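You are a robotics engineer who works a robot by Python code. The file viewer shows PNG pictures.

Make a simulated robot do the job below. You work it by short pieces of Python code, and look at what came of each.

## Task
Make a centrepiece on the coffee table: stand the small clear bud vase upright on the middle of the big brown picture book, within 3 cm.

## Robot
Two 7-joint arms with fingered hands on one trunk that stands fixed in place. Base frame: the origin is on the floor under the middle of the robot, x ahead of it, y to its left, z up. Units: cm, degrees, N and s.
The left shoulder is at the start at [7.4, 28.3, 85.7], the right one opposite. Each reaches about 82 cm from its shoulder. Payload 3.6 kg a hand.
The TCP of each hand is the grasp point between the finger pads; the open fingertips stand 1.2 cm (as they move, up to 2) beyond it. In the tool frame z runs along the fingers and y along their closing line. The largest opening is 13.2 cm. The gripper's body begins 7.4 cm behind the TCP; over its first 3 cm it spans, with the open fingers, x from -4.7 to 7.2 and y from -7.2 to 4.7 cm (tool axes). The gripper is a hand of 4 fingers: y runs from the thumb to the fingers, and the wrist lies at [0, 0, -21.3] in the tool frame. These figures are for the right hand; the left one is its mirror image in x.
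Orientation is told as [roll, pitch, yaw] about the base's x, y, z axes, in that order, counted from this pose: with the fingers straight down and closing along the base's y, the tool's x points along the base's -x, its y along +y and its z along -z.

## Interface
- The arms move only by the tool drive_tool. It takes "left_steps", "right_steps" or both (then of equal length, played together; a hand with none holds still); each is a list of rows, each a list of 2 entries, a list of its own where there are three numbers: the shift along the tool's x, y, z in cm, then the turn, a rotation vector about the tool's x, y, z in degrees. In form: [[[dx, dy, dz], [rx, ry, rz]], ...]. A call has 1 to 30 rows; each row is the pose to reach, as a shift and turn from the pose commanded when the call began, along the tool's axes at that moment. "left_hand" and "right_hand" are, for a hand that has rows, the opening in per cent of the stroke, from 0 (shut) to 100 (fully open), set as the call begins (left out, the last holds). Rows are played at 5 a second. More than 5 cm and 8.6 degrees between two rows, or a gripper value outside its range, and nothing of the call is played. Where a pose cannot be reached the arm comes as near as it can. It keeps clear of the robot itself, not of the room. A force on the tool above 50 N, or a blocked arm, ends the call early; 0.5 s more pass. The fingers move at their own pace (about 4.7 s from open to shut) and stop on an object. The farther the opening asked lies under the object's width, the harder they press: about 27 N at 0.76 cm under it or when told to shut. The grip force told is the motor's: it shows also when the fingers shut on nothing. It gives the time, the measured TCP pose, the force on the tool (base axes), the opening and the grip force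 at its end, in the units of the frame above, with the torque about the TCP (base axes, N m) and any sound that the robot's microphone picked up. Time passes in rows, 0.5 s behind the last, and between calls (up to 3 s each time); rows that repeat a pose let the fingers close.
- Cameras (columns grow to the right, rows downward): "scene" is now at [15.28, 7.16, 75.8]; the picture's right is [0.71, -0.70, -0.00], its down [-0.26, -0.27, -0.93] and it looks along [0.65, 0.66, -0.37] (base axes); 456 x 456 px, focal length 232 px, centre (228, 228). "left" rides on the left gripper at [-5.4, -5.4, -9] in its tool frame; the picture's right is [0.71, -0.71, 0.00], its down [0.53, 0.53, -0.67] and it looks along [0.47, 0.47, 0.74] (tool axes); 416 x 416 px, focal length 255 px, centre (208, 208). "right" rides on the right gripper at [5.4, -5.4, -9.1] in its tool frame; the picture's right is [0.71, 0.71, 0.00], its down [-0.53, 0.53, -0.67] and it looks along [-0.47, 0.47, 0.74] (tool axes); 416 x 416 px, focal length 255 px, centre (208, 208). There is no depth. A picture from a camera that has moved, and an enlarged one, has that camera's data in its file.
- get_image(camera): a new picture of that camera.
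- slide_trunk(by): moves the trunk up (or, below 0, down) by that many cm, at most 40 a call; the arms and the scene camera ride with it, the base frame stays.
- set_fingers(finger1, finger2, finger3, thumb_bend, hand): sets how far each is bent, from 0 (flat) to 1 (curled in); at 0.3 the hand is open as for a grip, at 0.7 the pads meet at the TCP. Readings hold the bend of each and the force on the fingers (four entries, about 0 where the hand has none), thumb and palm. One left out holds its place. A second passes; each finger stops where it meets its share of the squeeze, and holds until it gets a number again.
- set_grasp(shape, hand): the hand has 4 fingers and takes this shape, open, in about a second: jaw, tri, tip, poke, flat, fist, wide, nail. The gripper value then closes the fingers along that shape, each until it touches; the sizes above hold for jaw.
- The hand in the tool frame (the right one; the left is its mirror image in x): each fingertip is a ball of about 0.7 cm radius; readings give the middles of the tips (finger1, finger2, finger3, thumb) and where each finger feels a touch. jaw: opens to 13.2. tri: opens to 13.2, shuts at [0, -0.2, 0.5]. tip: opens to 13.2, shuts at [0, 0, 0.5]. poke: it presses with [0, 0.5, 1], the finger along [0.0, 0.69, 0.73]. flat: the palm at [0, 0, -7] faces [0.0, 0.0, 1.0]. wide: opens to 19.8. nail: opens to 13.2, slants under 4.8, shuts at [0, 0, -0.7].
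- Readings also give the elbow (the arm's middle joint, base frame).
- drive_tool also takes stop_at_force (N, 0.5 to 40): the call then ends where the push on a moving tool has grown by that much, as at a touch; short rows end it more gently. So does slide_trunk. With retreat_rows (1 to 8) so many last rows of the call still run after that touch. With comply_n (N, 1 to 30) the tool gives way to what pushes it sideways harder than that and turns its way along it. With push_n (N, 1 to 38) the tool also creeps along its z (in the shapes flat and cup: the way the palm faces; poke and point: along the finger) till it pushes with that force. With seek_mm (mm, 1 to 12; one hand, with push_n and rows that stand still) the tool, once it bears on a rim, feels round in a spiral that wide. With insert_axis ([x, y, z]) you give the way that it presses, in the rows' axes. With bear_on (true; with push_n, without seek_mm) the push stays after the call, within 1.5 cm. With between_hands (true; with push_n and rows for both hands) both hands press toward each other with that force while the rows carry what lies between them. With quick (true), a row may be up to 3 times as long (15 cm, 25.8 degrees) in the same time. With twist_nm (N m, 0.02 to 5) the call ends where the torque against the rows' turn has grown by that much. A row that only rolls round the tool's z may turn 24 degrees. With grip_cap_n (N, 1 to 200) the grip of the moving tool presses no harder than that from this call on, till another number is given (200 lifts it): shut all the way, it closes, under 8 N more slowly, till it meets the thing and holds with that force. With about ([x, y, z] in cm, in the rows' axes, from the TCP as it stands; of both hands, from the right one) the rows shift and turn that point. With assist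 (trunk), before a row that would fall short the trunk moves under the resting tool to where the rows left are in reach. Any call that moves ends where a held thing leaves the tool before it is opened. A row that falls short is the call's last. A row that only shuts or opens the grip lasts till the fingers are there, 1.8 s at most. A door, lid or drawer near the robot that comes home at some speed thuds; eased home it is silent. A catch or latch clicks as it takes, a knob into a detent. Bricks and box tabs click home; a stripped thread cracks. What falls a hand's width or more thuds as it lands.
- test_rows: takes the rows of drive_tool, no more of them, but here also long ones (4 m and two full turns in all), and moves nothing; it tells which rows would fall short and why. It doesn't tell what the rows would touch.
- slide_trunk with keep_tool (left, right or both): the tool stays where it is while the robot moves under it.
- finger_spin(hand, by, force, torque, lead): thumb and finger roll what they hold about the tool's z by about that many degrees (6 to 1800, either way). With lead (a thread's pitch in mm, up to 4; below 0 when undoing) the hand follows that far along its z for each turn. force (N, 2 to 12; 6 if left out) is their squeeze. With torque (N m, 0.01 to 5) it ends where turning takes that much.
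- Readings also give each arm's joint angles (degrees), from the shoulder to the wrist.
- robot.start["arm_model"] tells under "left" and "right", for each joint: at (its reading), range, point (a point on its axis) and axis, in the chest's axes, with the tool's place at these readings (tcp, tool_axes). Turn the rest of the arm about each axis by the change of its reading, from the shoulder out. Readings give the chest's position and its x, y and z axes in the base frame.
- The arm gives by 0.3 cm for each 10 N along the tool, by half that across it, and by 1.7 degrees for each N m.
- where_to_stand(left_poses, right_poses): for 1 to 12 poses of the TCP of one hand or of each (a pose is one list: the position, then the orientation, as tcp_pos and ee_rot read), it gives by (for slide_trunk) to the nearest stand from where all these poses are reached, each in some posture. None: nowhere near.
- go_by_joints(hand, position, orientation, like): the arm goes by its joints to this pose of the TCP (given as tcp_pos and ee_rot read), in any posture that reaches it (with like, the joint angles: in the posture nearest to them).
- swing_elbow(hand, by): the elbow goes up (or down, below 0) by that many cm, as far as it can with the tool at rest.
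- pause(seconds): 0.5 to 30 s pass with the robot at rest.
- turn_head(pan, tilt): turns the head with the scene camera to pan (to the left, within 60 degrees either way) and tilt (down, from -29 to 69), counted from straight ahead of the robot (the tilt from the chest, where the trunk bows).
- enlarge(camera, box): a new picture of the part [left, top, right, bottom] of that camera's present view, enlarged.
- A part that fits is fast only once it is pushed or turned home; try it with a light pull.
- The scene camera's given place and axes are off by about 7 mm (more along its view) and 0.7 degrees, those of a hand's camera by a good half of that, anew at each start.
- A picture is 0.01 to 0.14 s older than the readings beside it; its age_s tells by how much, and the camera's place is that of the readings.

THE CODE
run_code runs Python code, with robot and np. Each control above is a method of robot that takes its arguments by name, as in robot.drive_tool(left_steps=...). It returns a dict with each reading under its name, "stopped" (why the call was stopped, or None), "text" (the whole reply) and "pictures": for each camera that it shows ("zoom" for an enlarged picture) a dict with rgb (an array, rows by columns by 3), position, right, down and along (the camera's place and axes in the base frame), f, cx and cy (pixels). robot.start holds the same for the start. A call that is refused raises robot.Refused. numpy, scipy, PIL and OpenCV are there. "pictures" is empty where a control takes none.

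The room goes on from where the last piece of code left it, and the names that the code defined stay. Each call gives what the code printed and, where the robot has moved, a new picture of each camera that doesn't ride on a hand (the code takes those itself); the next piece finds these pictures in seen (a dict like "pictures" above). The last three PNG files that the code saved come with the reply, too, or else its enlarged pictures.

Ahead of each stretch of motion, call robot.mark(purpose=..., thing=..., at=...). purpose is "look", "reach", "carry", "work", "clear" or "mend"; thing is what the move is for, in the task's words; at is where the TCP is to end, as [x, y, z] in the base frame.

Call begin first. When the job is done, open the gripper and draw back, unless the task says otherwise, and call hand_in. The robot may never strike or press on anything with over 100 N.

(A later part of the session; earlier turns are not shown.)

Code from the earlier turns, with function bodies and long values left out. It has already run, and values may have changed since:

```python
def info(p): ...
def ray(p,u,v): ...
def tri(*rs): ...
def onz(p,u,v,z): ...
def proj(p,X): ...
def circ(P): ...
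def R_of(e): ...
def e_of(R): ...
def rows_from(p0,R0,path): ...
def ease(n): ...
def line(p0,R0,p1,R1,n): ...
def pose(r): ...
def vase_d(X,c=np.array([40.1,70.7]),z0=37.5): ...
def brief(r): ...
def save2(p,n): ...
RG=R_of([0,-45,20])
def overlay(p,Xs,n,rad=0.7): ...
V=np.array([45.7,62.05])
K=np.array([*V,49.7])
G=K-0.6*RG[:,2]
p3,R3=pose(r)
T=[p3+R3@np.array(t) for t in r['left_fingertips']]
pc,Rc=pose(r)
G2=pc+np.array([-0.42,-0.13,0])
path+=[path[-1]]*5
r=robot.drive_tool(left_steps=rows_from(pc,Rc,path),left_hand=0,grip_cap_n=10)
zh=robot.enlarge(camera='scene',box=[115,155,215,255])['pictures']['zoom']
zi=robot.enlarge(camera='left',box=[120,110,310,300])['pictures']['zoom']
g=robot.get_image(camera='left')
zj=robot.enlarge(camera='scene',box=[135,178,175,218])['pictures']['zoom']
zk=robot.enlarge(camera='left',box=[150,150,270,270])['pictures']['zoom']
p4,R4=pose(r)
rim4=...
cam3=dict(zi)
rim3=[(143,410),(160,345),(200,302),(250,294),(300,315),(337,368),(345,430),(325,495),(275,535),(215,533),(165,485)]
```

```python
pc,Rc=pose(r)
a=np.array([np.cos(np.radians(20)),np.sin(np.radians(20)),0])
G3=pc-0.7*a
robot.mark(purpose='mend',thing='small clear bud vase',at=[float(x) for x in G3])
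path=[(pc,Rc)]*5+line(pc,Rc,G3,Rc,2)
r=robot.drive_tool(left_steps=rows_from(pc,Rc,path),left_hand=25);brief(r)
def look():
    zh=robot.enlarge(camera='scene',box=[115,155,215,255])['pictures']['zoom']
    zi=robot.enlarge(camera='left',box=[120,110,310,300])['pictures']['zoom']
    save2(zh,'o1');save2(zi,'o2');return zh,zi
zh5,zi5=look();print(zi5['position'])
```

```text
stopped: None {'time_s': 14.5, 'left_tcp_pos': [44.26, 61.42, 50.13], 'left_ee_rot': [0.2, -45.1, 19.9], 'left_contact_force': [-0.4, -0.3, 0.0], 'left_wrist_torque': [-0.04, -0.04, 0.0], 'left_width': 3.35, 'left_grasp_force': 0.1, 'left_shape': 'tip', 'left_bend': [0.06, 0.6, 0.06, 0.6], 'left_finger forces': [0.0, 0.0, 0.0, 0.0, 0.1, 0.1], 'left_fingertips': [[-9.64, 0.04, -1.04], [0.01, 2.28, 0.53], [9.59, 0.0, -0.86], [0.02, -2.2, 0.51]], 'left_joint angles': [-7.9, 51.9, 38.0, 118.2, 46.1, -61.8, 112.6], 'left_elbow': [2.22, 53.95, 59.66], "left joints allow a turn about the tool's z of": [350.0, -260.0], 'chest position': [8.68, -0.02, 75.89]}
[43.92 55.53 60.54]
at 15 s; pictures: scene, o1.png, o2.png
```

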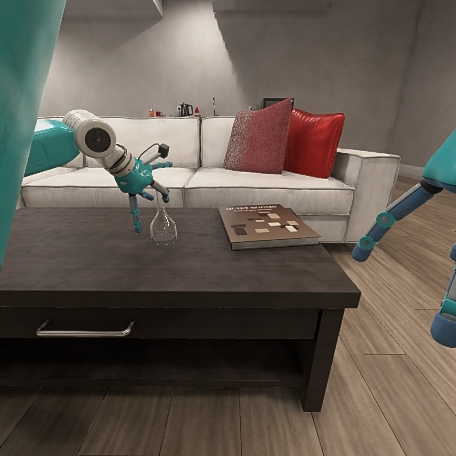

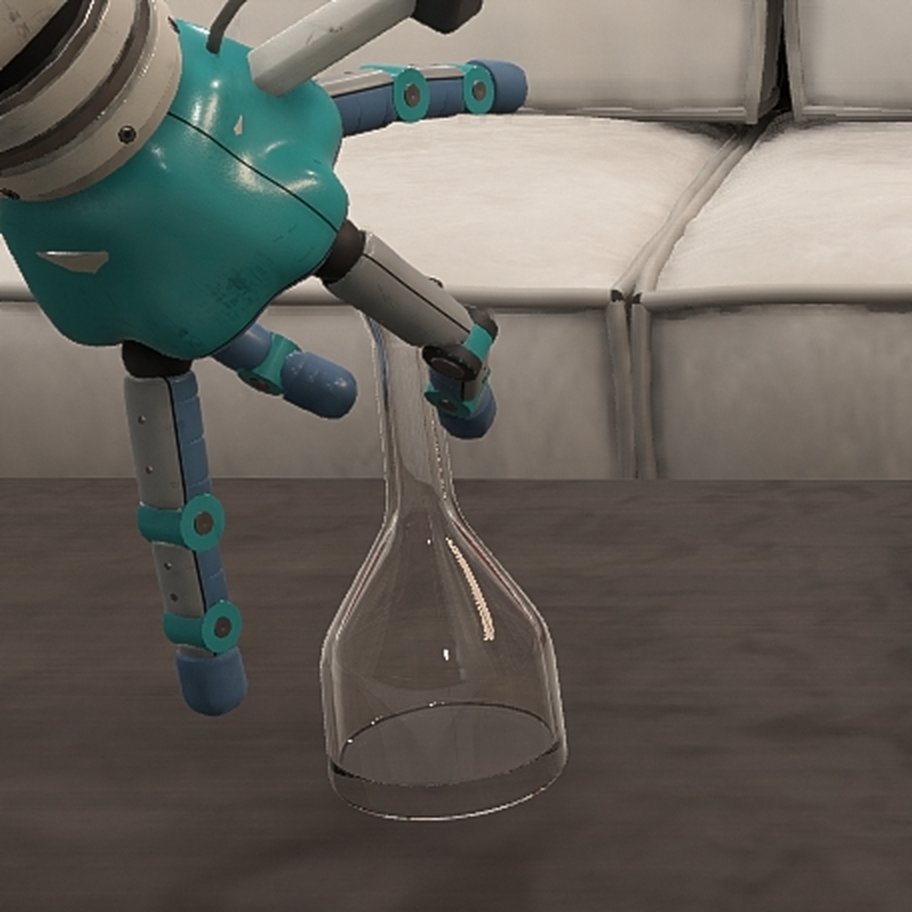

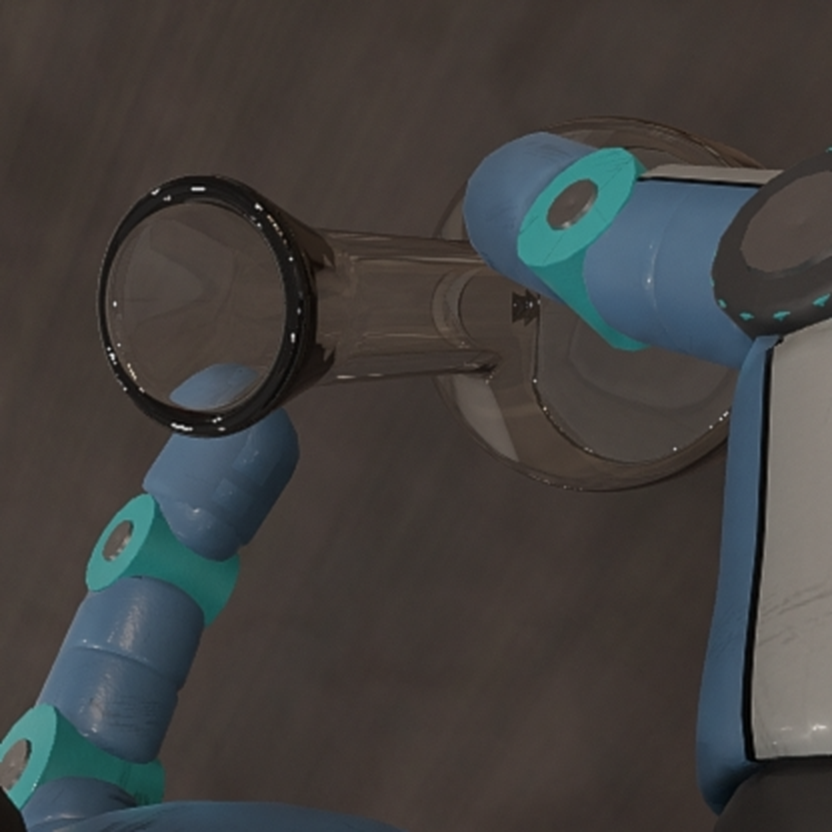

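```python
rim5=[(104,305),(118,238),(155,196),(200,186),(250,203),(287,245),(301,305),(287,370),(245,415),(190,423),(140,400),(111,355)]
d=np.hypot(*(np.array([45.3,62.1])-zh5['position'][:2]))
def zat(u,v):
    o,dd=ray(zh5,u/2,v/2);return o[2]+dd[2]*d/np.hypot(*dd[:2])
dz=zat(398,289)-zat(396,402);print(zat(398,289),zat(396,402),dz)
lat=np.array([-a[1],a[0],0])
for zt in (49.0,49.3,49.6):
    f2=onz(zi5,120,222.5,zt);th=onz(zi5,267.5,100,zt);m=(f2+th)/2
    c,rr=circ(np.array([onz(zi5,u/2,v/2,zt+dz) for u,v in rim5]))
    o=np.r_[c-m[:2],0];print(zt,f2.round(2),th.round(2),'sep',np.linalg.norm(f2-th).round(2),'skew',((f2-th)@a).round(2),c,rr,'along',(o@a).round(2),'lat',(o@lat).round(2))
```

```text
53.079448478897056 49.810191248269945 3.2692572306271117
49.0 [44.46 64.65 49.  ] [46.25 59.92 49.  ] sep 5.06 skew -0.06 [45.68 62.21] 1.17 along 0.28 lat -0.18
49.3 [44.45 64.41 49.3 ] [46.19 59.8  49.3 ] sep 4.93 skew -0.06 [45.61 61.97] 1.13 along 0.23 lat -0.23
49.6 [44.44 64.18 49.6 ] [46.13 59.69 49.6 ] sep 4.8 skew -0.06 [45.55 61.73] 1.08 along 0.18 lat -0.28
at 15 s; pictures: none, as the robot has not moved
```

```python
pc,Rc=pose(r)
G4=pc+0.08*a-0.2*lat
robot.mark(purpose='mend',thing='small clear bud vase',at=[float(x) for x in G4])
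r=robot.drive_tool(left_steps=rows_from(pc,Rc,[(G4,Rc)]*8),left_hand=0,grip_cap_n=6);brief(r)
zh6,zi6=look()
```

```text
stopped: None {'time_s': 16.6, 'left_tcp_pos': [44.57, 61.44, 50.17], 'left_ee_rot': [0.2, -45.1, 19.9], 'left_contact_force': [-0.3, -0.3, 0.3], 'left_mean force': [0.0, -0.01, 0.34], 'left_wrist_torque': [-0.02, 0.02, 0.02], 'left_width': 1.35, 'left_grasp_force': 5.5, 'left_shape': 'tip', 'left_bend': [0.21, 0.66, 0.21, 0.66], 'left_finger forces': [0.0, 4.8, 0.1, 0.0, 4.6, 0.0], 'left_fingertips': [[-8.25, 0.0, 0.01], [0.09, 1.26, 0.44], [8.18, 0.02, 0.16], [0.05, -1.24, 0.48]], 'left_touch': [None, [-0.03, 0.91, 0.41], None, [-0.04, -0.83, 0.64]], 'left_joint angles': [-7.5, 52.0, 37.7, 118.3, 45.7, -62.0, 112.9], 'left_elbow': [2.22, 54.0, 59.47], "left joints allow a turn about the tool's z of": [350.0, -260.0], 'chest position': [8.69, -0.01, 75.88]}
at 17 s; pictures: scene, o1.png, o2.png
```

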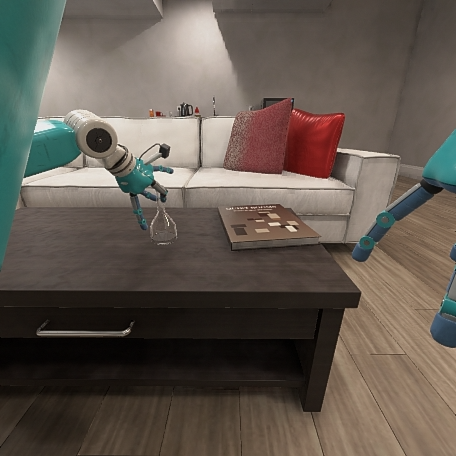

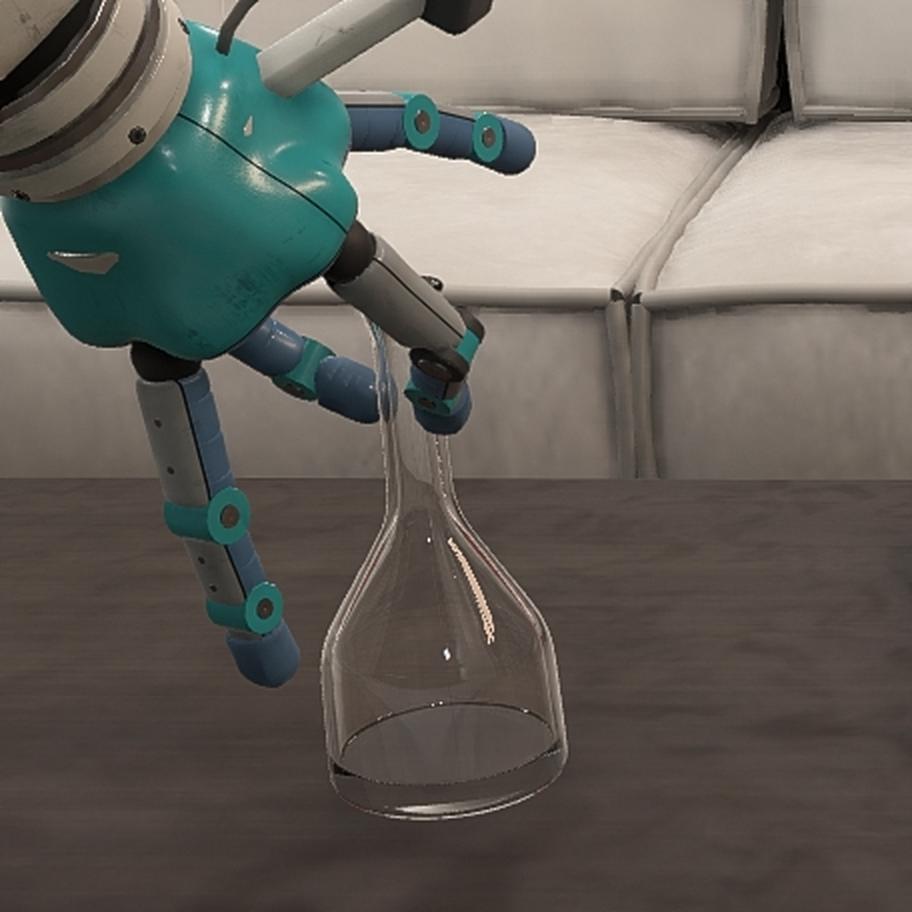

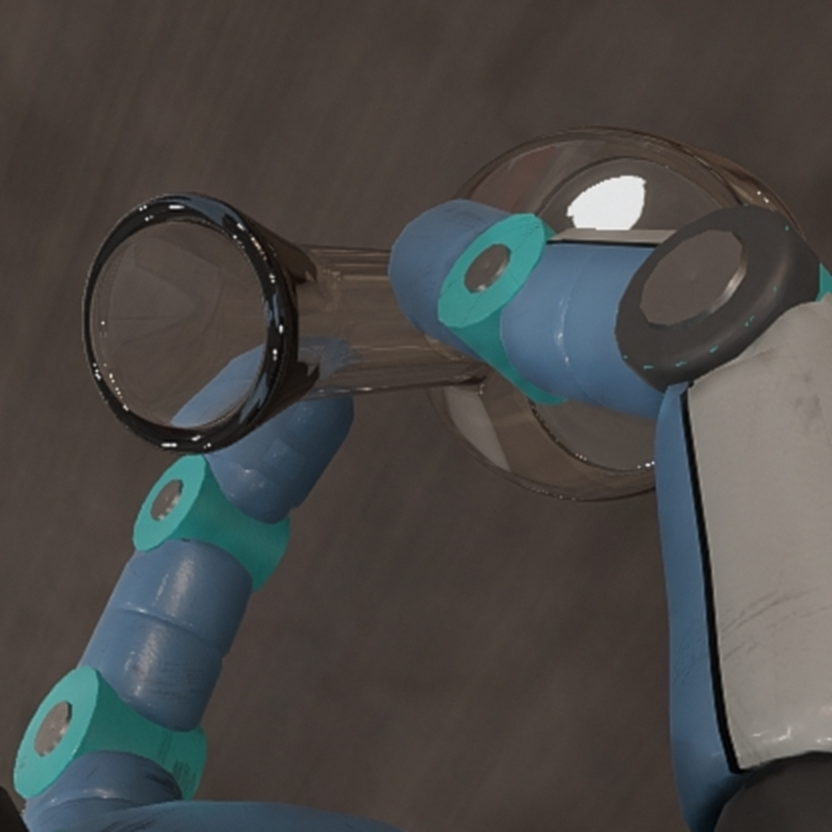

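```python
pg,Rg=pose(r)
off=np.array([0.75,0.27,0])   # vase axis ahead of the TCP
BC=np.array([73.2,50.0,39.6])
robot.mark(purpose='carry',thing='small clear bud vase',at=[float(x) for x in (BC[0]-off[0],BC[1]-off[1],pg[2]+2.4)])
r=robot.drive_tool(left_steps=rows_from(pg,Rg,line(pg,Rg,pg+[0,0,5.5],Rg,7)));brief(r)
zh7,zi7=look()
```

```text
stopped: None {'time_s': 18.4, 'left_tcp_pos': [44.34, 61.29, 55.61], 'left_ee_rot': [0.2, -45.1, 20.0], 'left_contact_force': [-0.1, -0.2, -1.0], 'left_wrist_torque': [-0.02, -0.02, -0.02], 'left_width': 1.31, 'left_grasp_force': 5.9, 'left_shape': 'tip', 'left_bend': [0.28, 0.66, 0.27, 0.66], 'left_finger forces': [0.0, 4.6, 0.0, 0.0, 4.4, 0.1], 'left_fingertips': [[-7.48, 0.01, 0.34], [0.09, 1.26, 0.44], [7.63, -0.02, 0.4], [0.05, -1.24, 0.48]], 'left_touch': [None, [0.01, 0.93, 0.51], None, [-0.08, -0.76, 0.57]], 'left_joint angles': [-8.9, 57.0, 44.8, 121.0, 52.0, -68.0, 114.8], 'left_elbow': [2.52, 55.62, 62.1], "left joints allow a turn about the tool's z of": [330.0, -240.0], 'chest position': [8.68, -0.01, 75.93]}
at 18 s; pictures: scene, o1.png, o2.png
```

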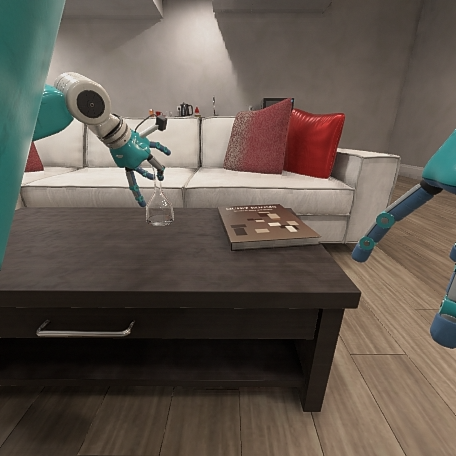

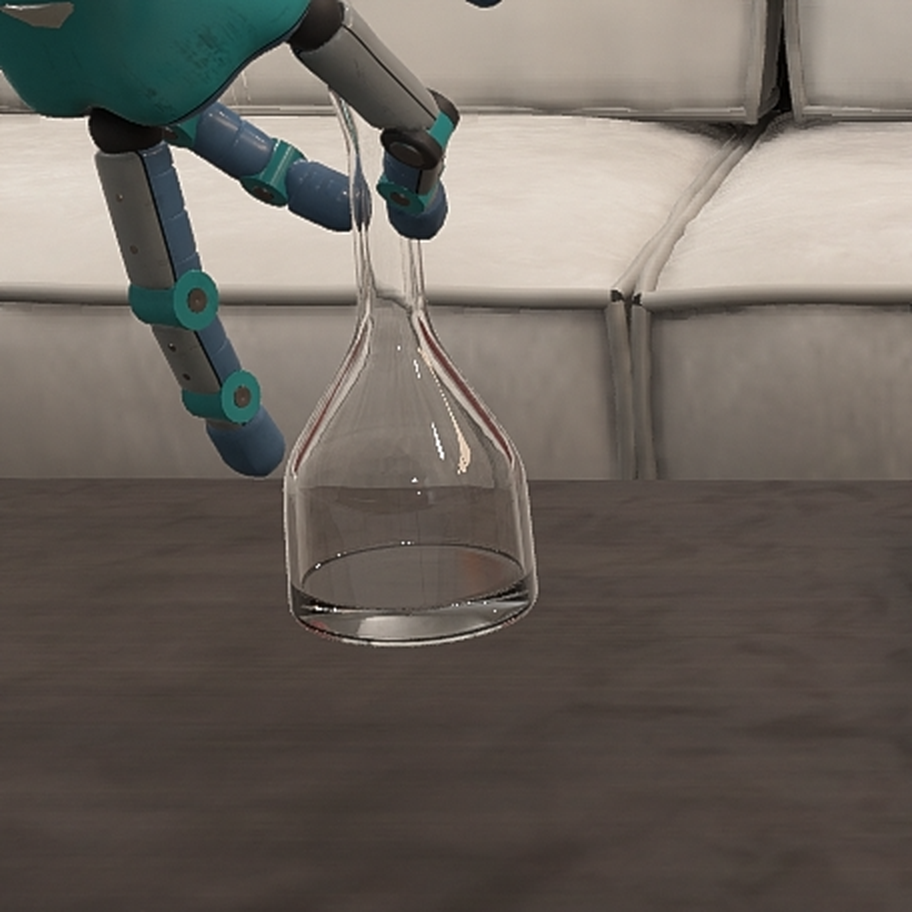

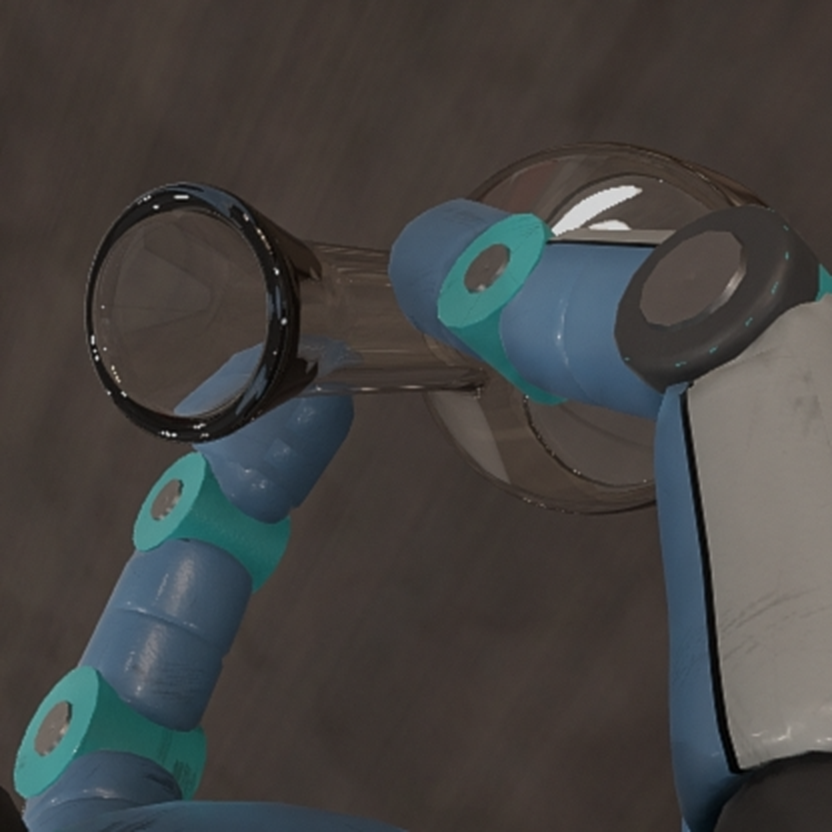

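```python
zh8,zi8=look()
print(np.abs(zh8['rgb'].astype(float)-zh7['rgb']).mean())
r=robot.pause(seconds=0.5);brief(r)
```

```text
0.8016761567661844
stopped: None {'time_s': 18.9, 'left_tcp_pos': [44.36, 61.28, 55.6], 'left_ee_rot': [0.2, -45.1, 19.9], 'left_contact_force': [-0.6, 0.2, -1.5], 'left_mean force': [0.36, 0.08, -1.62], 'left_wrist_torque': [0.02, 0.04, 0.01], 'left_width': 1.31, 'left_grasp_force': 6.3, 'left_shape': 'tip', 'left_bend': [0.28, 0.66, 0.27, 0.66], 'left_finger forces': [0.0, 4.7, 0.1, 0.0, 4.3, 0.0], 'left_fingertips': [[-7.48, 0.01, 0.34], [0.09, 1.26, 0.44], [7.63, -0.02, 0.4], [0.05, -1.24, 0.48]], 'left_touch': [None, [0.01, 0.86, 0.6], None, [-0.03, -0.79, 0.62]], 'left_joint angles': [-8.8, 57.0, 44.8, 121.0, 51.9, -68.0, 114.8], 'left_elbow': [2.52, 55.62, 62.1], 'chest position': [8.68, -0.01, 75.93]}
at 19 s; pictures: scene, o1.png, o2.png
```

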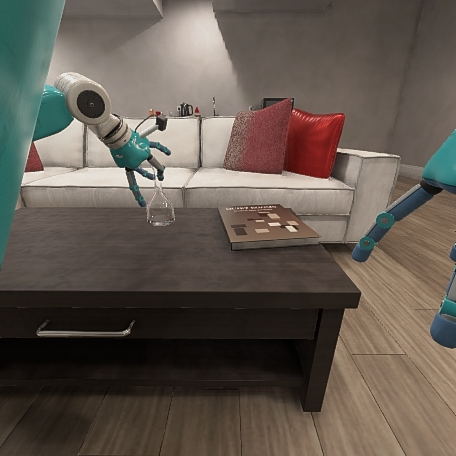

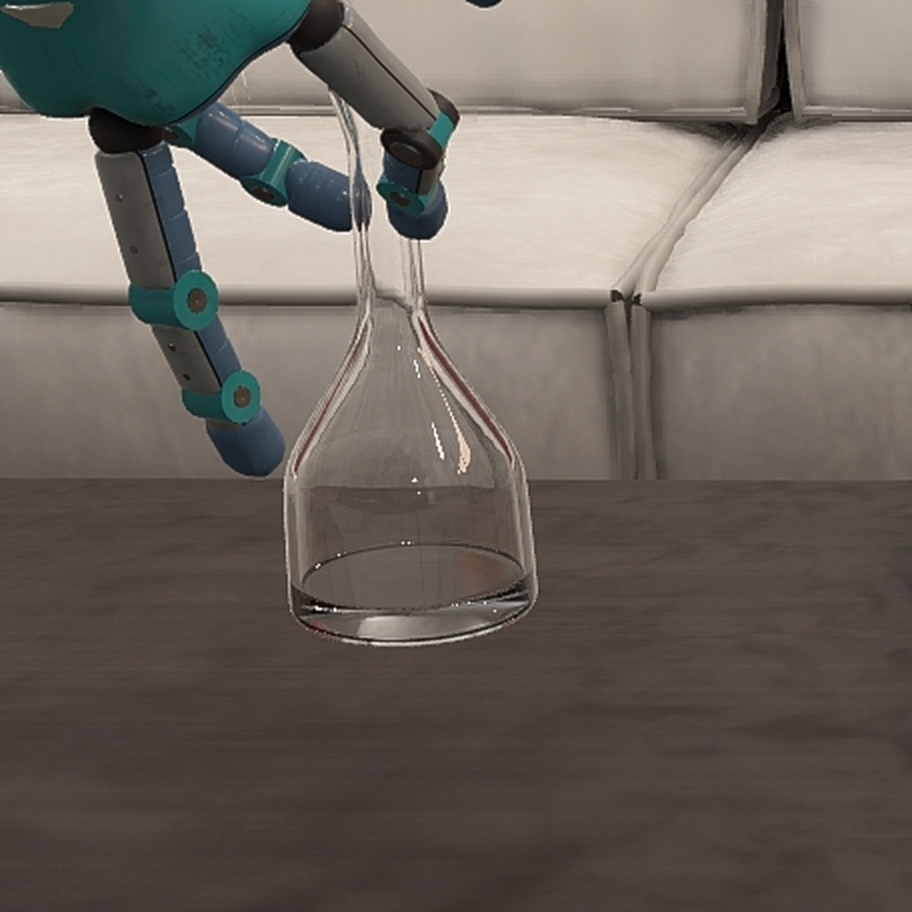

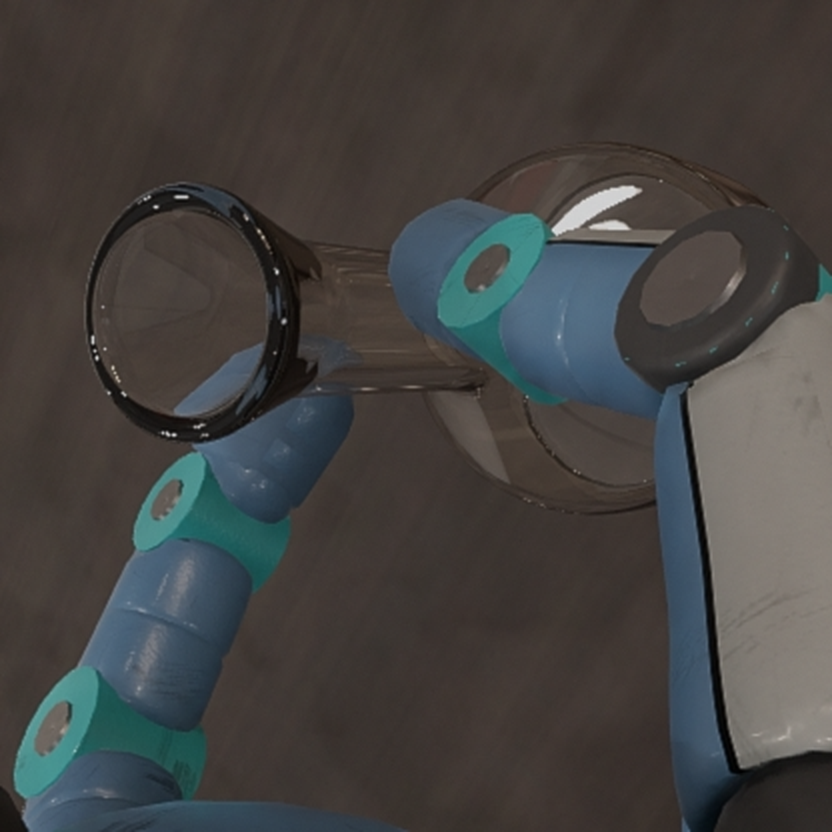

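```python
pc,Rc=pose(r)
off=0.6*a
T1=np.array([BC[0]-off[0],BC[1]-off[1],55.2])
rows=rows_from(pc,Rc,line(pc,Rc,T1,Rc,22))
t=robot.test_rows(left_steps=rows)['text'];print(t);assert 'every row' in t
r=robot.drive_tool(left_steps=rows);brief(r)
zs=robot.enlarge(camera='scene',box=[205,145,325,265])['pictures']['zoom'];save2(zs,'o1')
L3=robot.get_image(camera='left')['pictures']['left'];save2(L3,'o2')
```

```text
every row is in reach
left fingertips at the last pose, as now bent (base frame): [[77.9, 51.7, 60.4], [72.6, 51.2, 55.0], [67.9, 48.1, 49.7], [73.4, 48.8, 55.0]]
stopped: None {'time_s': 23.5, 'left_tcp_pos': [72.67, 49.86, 55.18], 'left_ee_rot': [0.3, -45.1, 19.8], 'left_contact_force': [0.4, -0.5, -1.4], 'left_wrist_torque': [0.01, 0.04, -0.01], 'left_width': 1.31, 'left_grasp_force': 5.5, 'left_shape': 'tip', 'left_bend': [0.28, 0.66, 0.27, 0.66], 'left_finger forces': [0.0, 4.8, 0.0, 0.0, 4.2, 0.0], 'left_fingertips': [[-7.48, 0.01, 0.34], [0.09, 1.26, 0.44], [7.63, -0.02, 0.4], [0.05, -1.24, 0.48]], 'left_touch': [None, [-0.02, 0.95, 0.5], None, [-0.12, -0.84, 0.56]], 'left_joint angles': [58.4, 56.9, -9.9, 82.1, 32.2, -71.7, 125.3], 'left_elbow': [30.86, 49.61, 62.36], "left joints allow a turn about the tool's z of": [330.0, -130.0], 'chest position': [8.76, -0.03, 75.97]}
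at 24 s; pictures: scene, o1.png, o2.png
```

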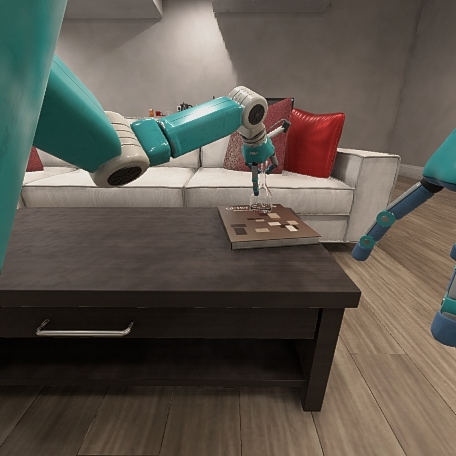

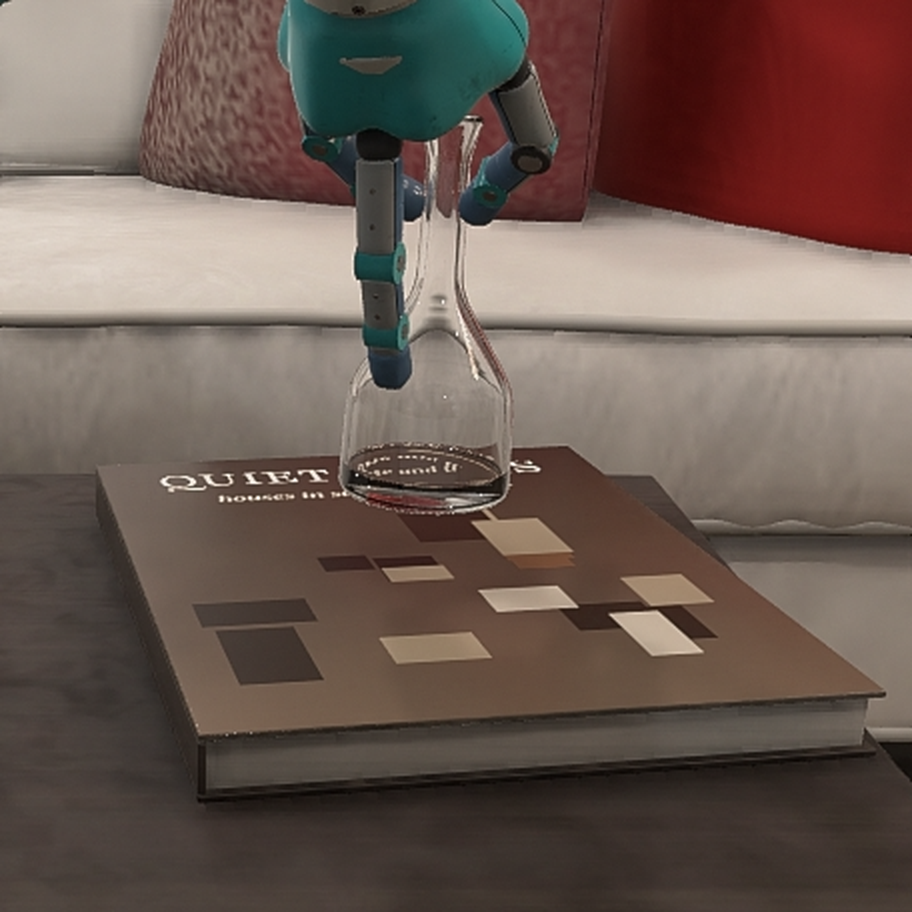

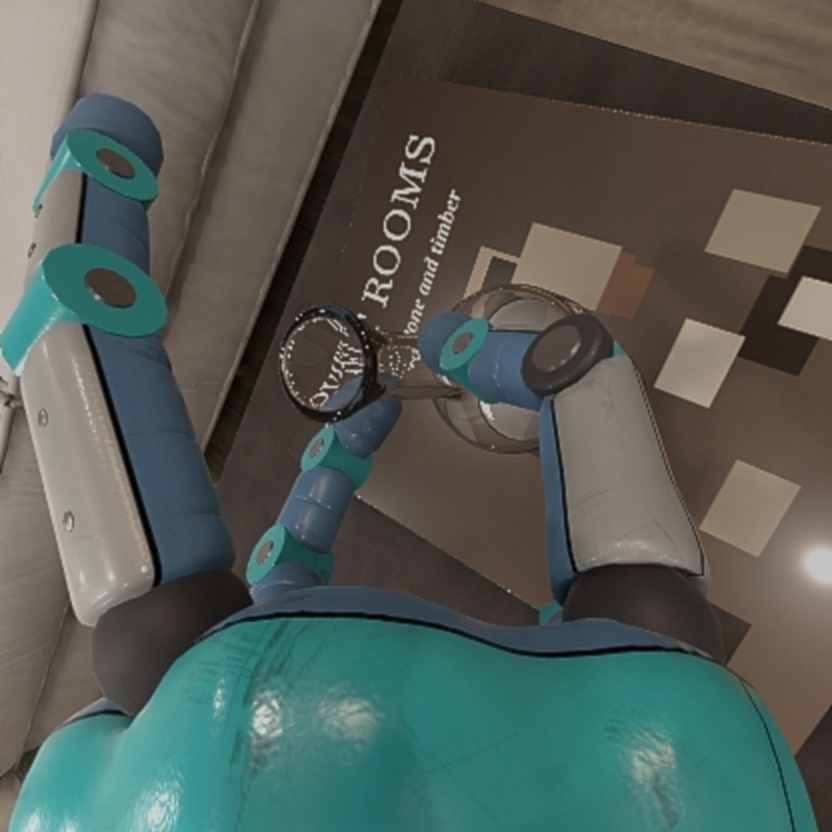

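```python
import cv2
sc=np.array([(478,589),(561,586),(579,607),(495,612),(379,637),(477,632),(493,658),(393,663),(620,577),(682,574),(714,601),(649,604),(540,518),(567,447)],float)
hc=np.array([(654,386),(688,319),(745,336),(709,408),(699,526),(740,460),(800,488),(759,557),(703,252),(735,189),(822,207),(785,274),(532,223),(394,74)],float)
cor=np.array([(96,466),(567,447),(886,693),(198,735)],float)
unit=np.array([(-1,1),(1,1),(1,-1),(-1,-1)],float)
Hs,_=cv2.findHomography(cor,unit);bk=cv2.perspectiveTransform(sc[None],Hs)[0]
print([tri(ray(zs,*(s/2)),ray(L3,*(h/2)))[0][2] for s,h in zip(sc,hc)])
pc,Rc=pose(r)
for z in (39,39.6,40.2):
    W=np.array([onz(L3,*(h/2),z)[:2] for h in hc]);A=np.c_[bk,np.ones(len(bk))];s=np.linalg.lstsq(A,W,rcond=None)[0]
    print(z,'centre',s[2].round(2),'size',2*np.linalg.norm(s[:2],axis=1),'res',np.abs(A@s-W).max().round(2))
print('vase',pc+off,L3['position'])
print('centre px',cv2.perspectiveTransform(np.zeros((1,1,2)),np.linalg.inv(Hs)))
```

```text
[np.float64(40.24), np.float64(40.24), np.float64(40.17), np.float64(40.16), np.float64(40.1), np.float64(40.21), np.float64(40.11), np.float64(40.08), np.float64(40.24), np.float64(40.24), np.float64(40.21), np.float64(40.23), np.float64(40.34), np.float64(40.42)]
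39 centre [72.74 50.46] size [24.39341264 32.26633569] res 0.18
39.6 centre [72.73 50.31] size [23.84297835 31.53824989] res 0.18
40.2 centre [72.71 50.16] size [23.29254407 30.8101641 ] res 0.17
vase [73.23381557 50.06521209 55.18      ] [72.11 43.85 65.59]
centre px [[[422.46572412 559.80723971]]]
at 24 s; pictures: none, as the robot has not moved
```

```python
T2=np.array([pc[0]-0.55,pc[1]-0.03,53.3])
robot.mark(purpose='carry',thing='small clear bud vase',at=[float(T2[0]),float(T2[1]),52.5])
path=[(pc+(T2-pc)*t,Rc) for t in (0.12,0.34,0.59,0.83,1.0)]+[(T2-[0,0,0.14*i],Rc) for i in range(1,11)]
r=robot.drive_tool(left_steps=rows_from(pc,Rc,path),stop_at_force=1.5);brief(r)
zs2=robot.enlarge(camera='scene',box=[205,145,325,265])['pictures']['zoom'];save2(zs2,'o1')
zi9=robot.enlarge(camera='left',box=[120,110,310,300])['pictures']['zoom'];save2(zi9,'o2')
```

```text
stopped: stopped in row 13 (left hand): the force on the tool changed by as much as was asked; the commanded pose now lies on the row's line, as far along as the tool got {'time_s': 26.6, 'left_tcp_pos': [71.99, 49.81, 52.65], 'left_ee_rot': [0.3, -45.2, 19.7], 'left_contact_force': [-0.1, 0.0, -0.2], 'left_wrist_torque': [-0.02, 0.01, 0.01], 'left_width': 1.31, 'left_grasp_force': 5.8, 'left_shape': 'tip', 'left_bend': [0.28, 0.66, 0.27, 0.66], 'left_finger forces': [0.0, 5.1, 0.0, 0.1, 4.5, 0.0], 'left_fingertips': [[-7.48, 0.01, 0.34], [0.09, 1.26, 0.44], [7.63, -0.02, 0.4], [0.05, -1.24, 0.48]], 'left_touch': [None, [-0.04, 0.86, 0.62], None, [-0.13, -0.79, 0.54]], 'left_joint angles': [55.4, 55.5, -9.8, 82.6, 30.4, -69.3, 126.2], 'left_elbow': [30.11, 49.67, 61.05], "left joints allow a turn about the tool's z of": [340.0, -130.0], 'chest position': [8.75, -0.04, 75.97]}
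at 27 s; pictures: scene, o1.png, o2.png
```

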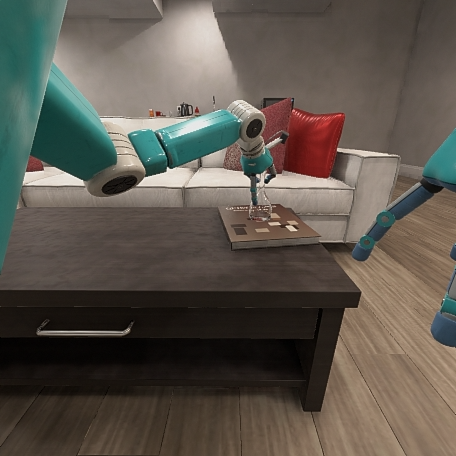

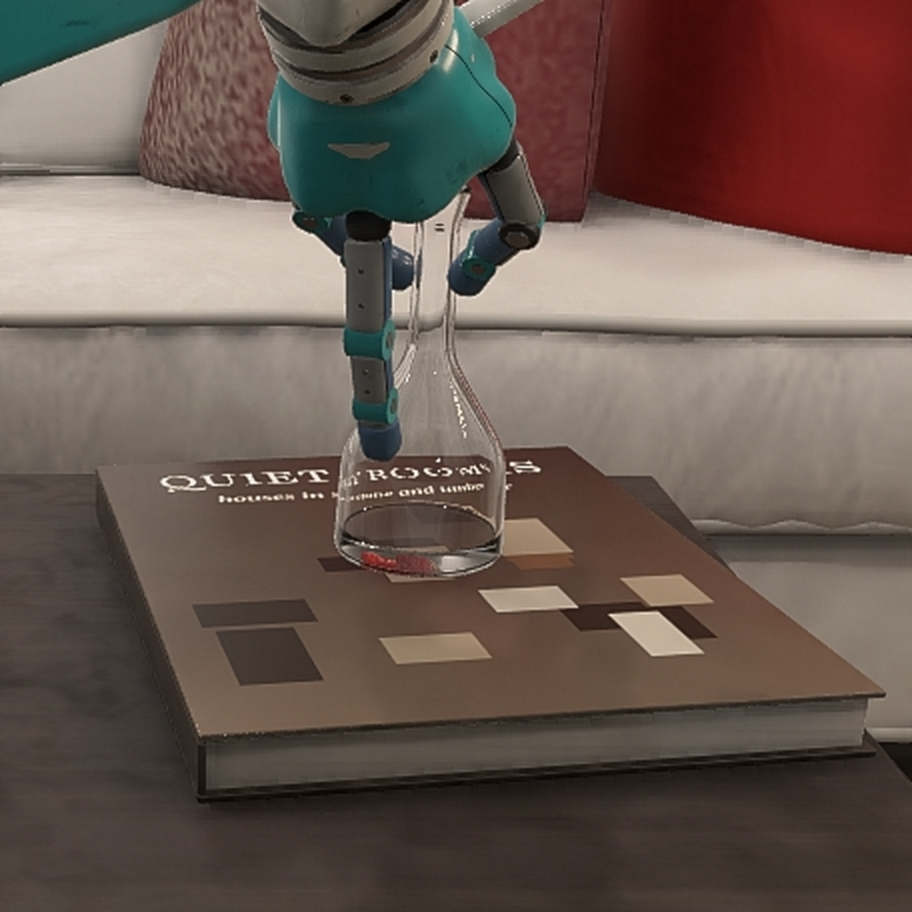

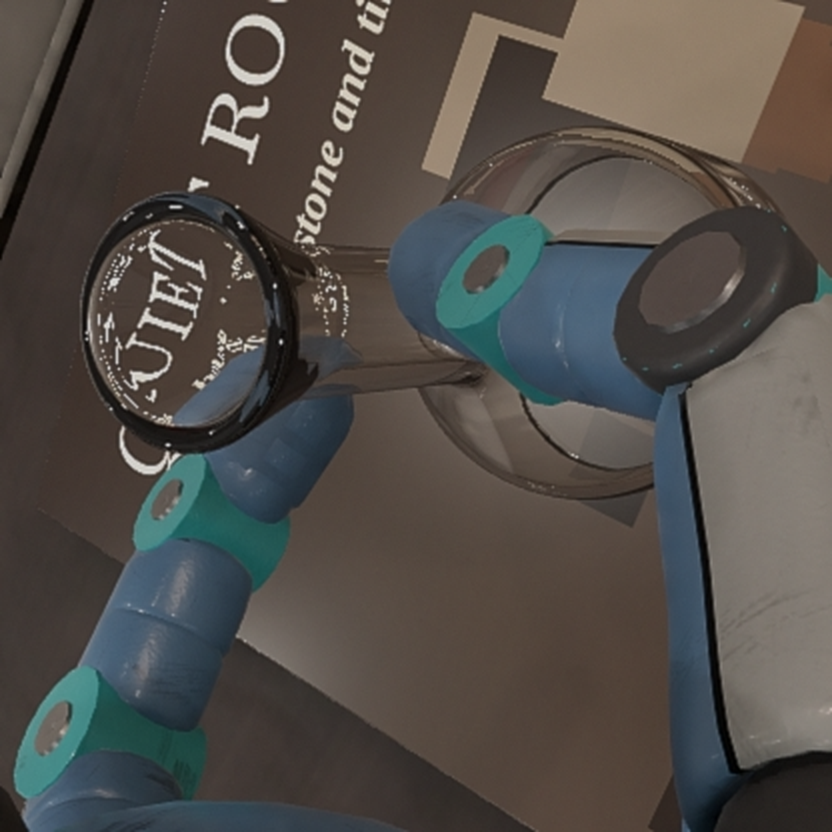

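```python
pc,Rc=pose(r)
T3=pc-18*Rc[:,2]
robot.mark(purpose='clear',thing='small clear bud vase',at=[float(x) for x in T3])
path=[(pc,Rc)]*5+line(pc,Rc,T3,Rc,12)
r=robot.drive_tool(left_steps=rows_from(pc,Rc,path),left_hand=80);brief(r)
zs3=robot.enlarge(camera='scene',box=[205,145,325,265])['pictures']['zoom'];save2(zs3,'o1')
L4=robot.get_image(camera='left')['pictures']['left'];save2(L4,'o2')
zl=robot.enlarge(camera='left',box=[140,0,340,200])['pictures']['zoom'];save2(zl,'o3')
```

```text
stopped: None {'time_s': 32.0, 'left_tcp_pos': [60.2, 45.4, 65.49], 'left_ee_rot': [0.3, -45.2, 19.8], 'left_contact_force': [0.2, -0.7, 0.3], 'left_wrist_torque': [0.0, 0.02, 0.0], 'left_width': 10.55, 'left_grasp_force': 0.1, 'left_shape': 'tip', 'left_bend': [0.06, 0.38, 0.05, 0.38], 'left_finger forces': [0.1, 0.0, 0.0, 0.0, 0.1, 0.0], 'left_fingertips': [[-9.64, 0.01, -0.97], [0.05, 5.86, 0.52], [9.51, 0.01, -0.99], [-0.05, -5.99, 0.43]], 'left_joint angles': [48.3, 66.7, 4.2, 117.2, 41.7, -96.8, 137.4], 'left_elbow': [26.2, 54.28, 65.08], "left joints allow a turn about the tool's z of": [330.0, -120.0], 'chest position': [8.61, -0.04, 75.91]}
at 32 s; pictures: scene, o1.png, o2.png, o3.png
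```

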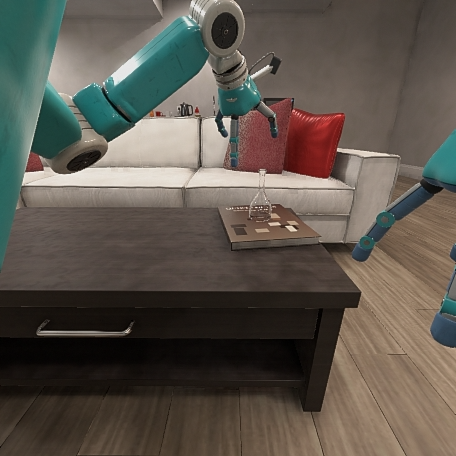

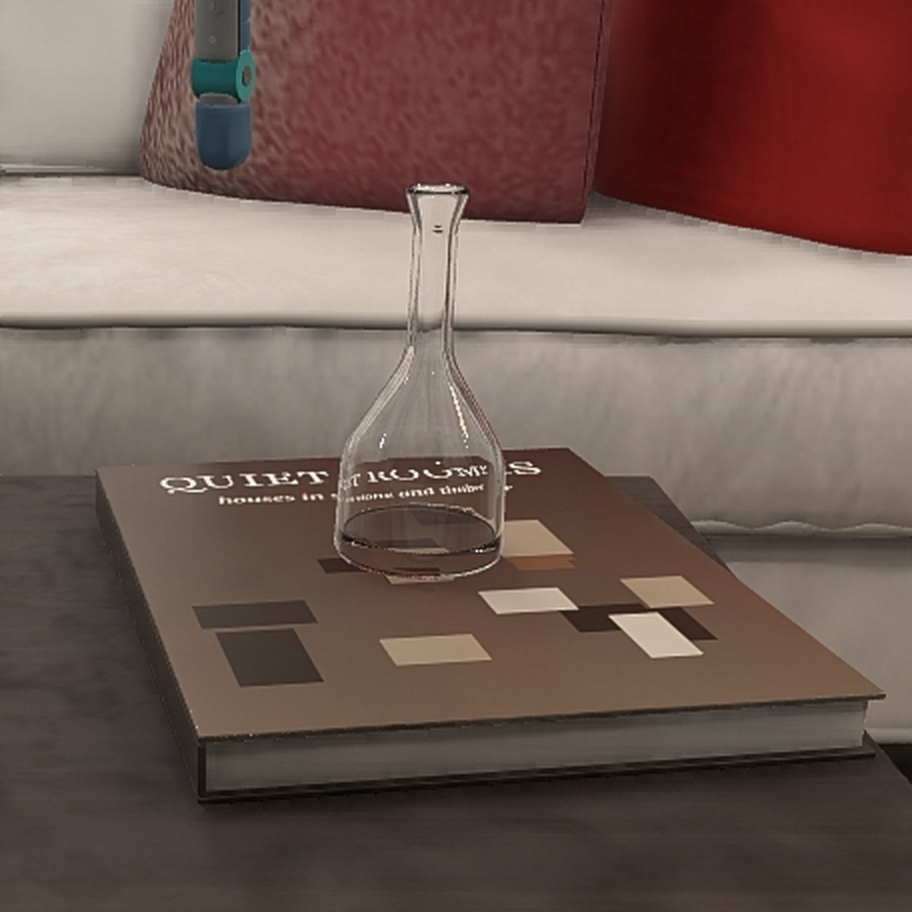

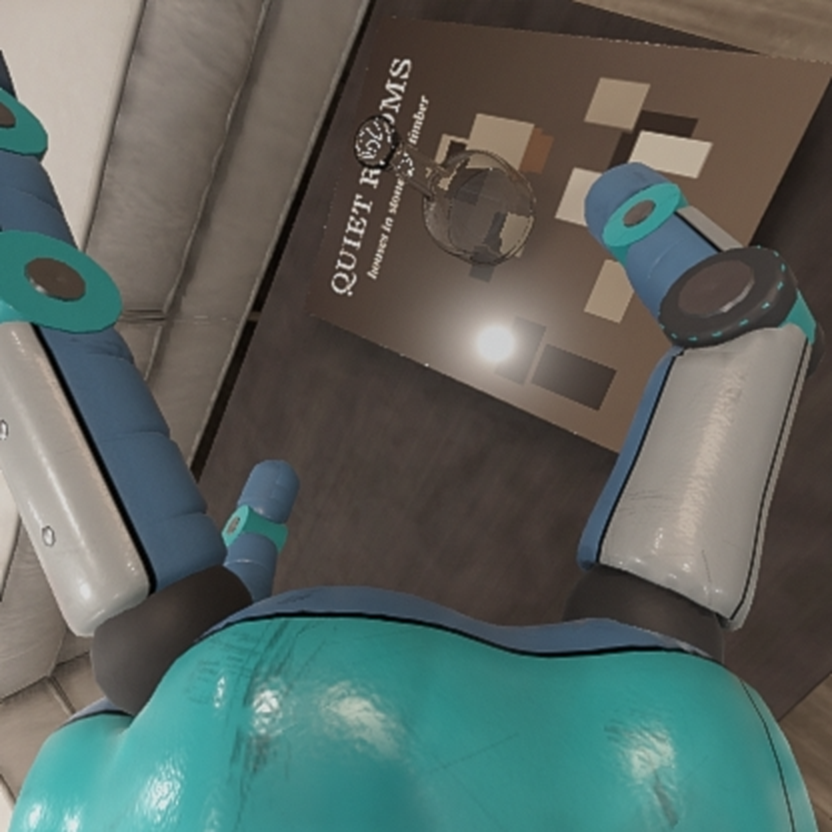

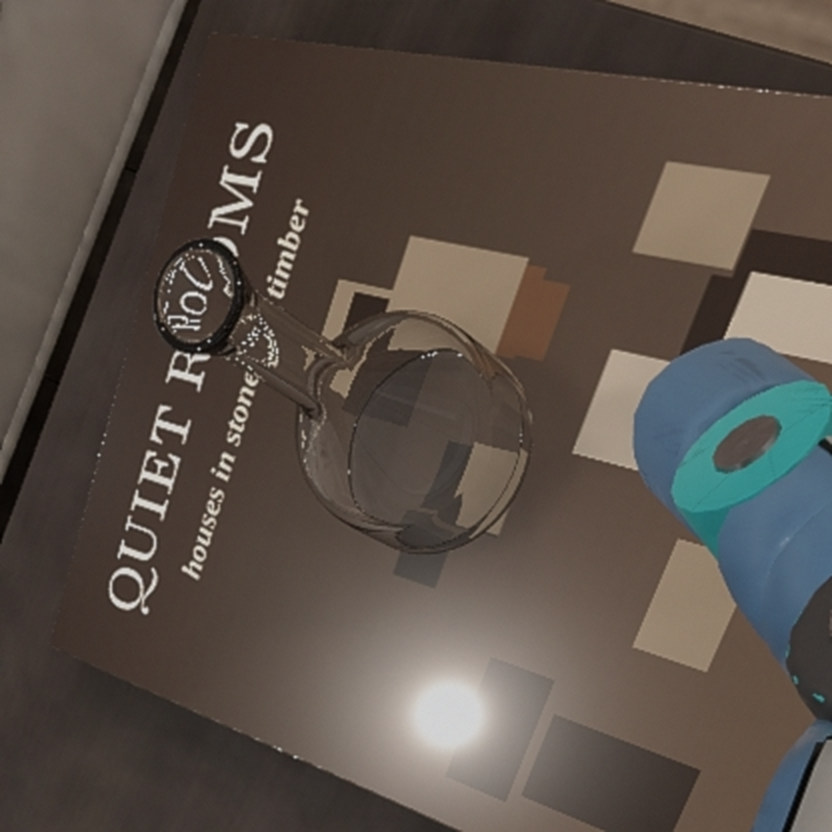

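```python
z=40.0
cb=(onz(L4,306/2,313/2,z)+onz(L4,836/2,61/2,z))/2
print('hand cam: book',cb.round(2),'rim',onz(zl,199/2,297/2,z+15.1).round(2),'base',circ(np.array([onz(zl,u/2,v/2,z+.2) for u,v in [(505,365),(527,400),(534,440),(522,485),(490,525),(440,551)]])))
cs=np.mean([onz(zs3,u/2,(v+1.5)/2,z) for u,v in cor],0)
print('scene: book',cs.round(2),'base',circ(np.array([onz(zs3,u/2,v/2,z+.1) for u,v in [(336,551),(352,566),(385,575),(420,578),(460,576),(490,568),(500,557)]])))
```

```text
hand cam: book [72.64 50.43 40.  ] rim [72.96 50.65 55.1 ] base (array([73.14, 50.91]), np.float64(3.4))
scene: book [73.16 50.6  40.  ] base (array([73.94, 51.52]), np.float64(3.58))
at 32 s; pictures: none, as the robot has not moved
```

Request:
hand_in()

```text
Handed in.
```

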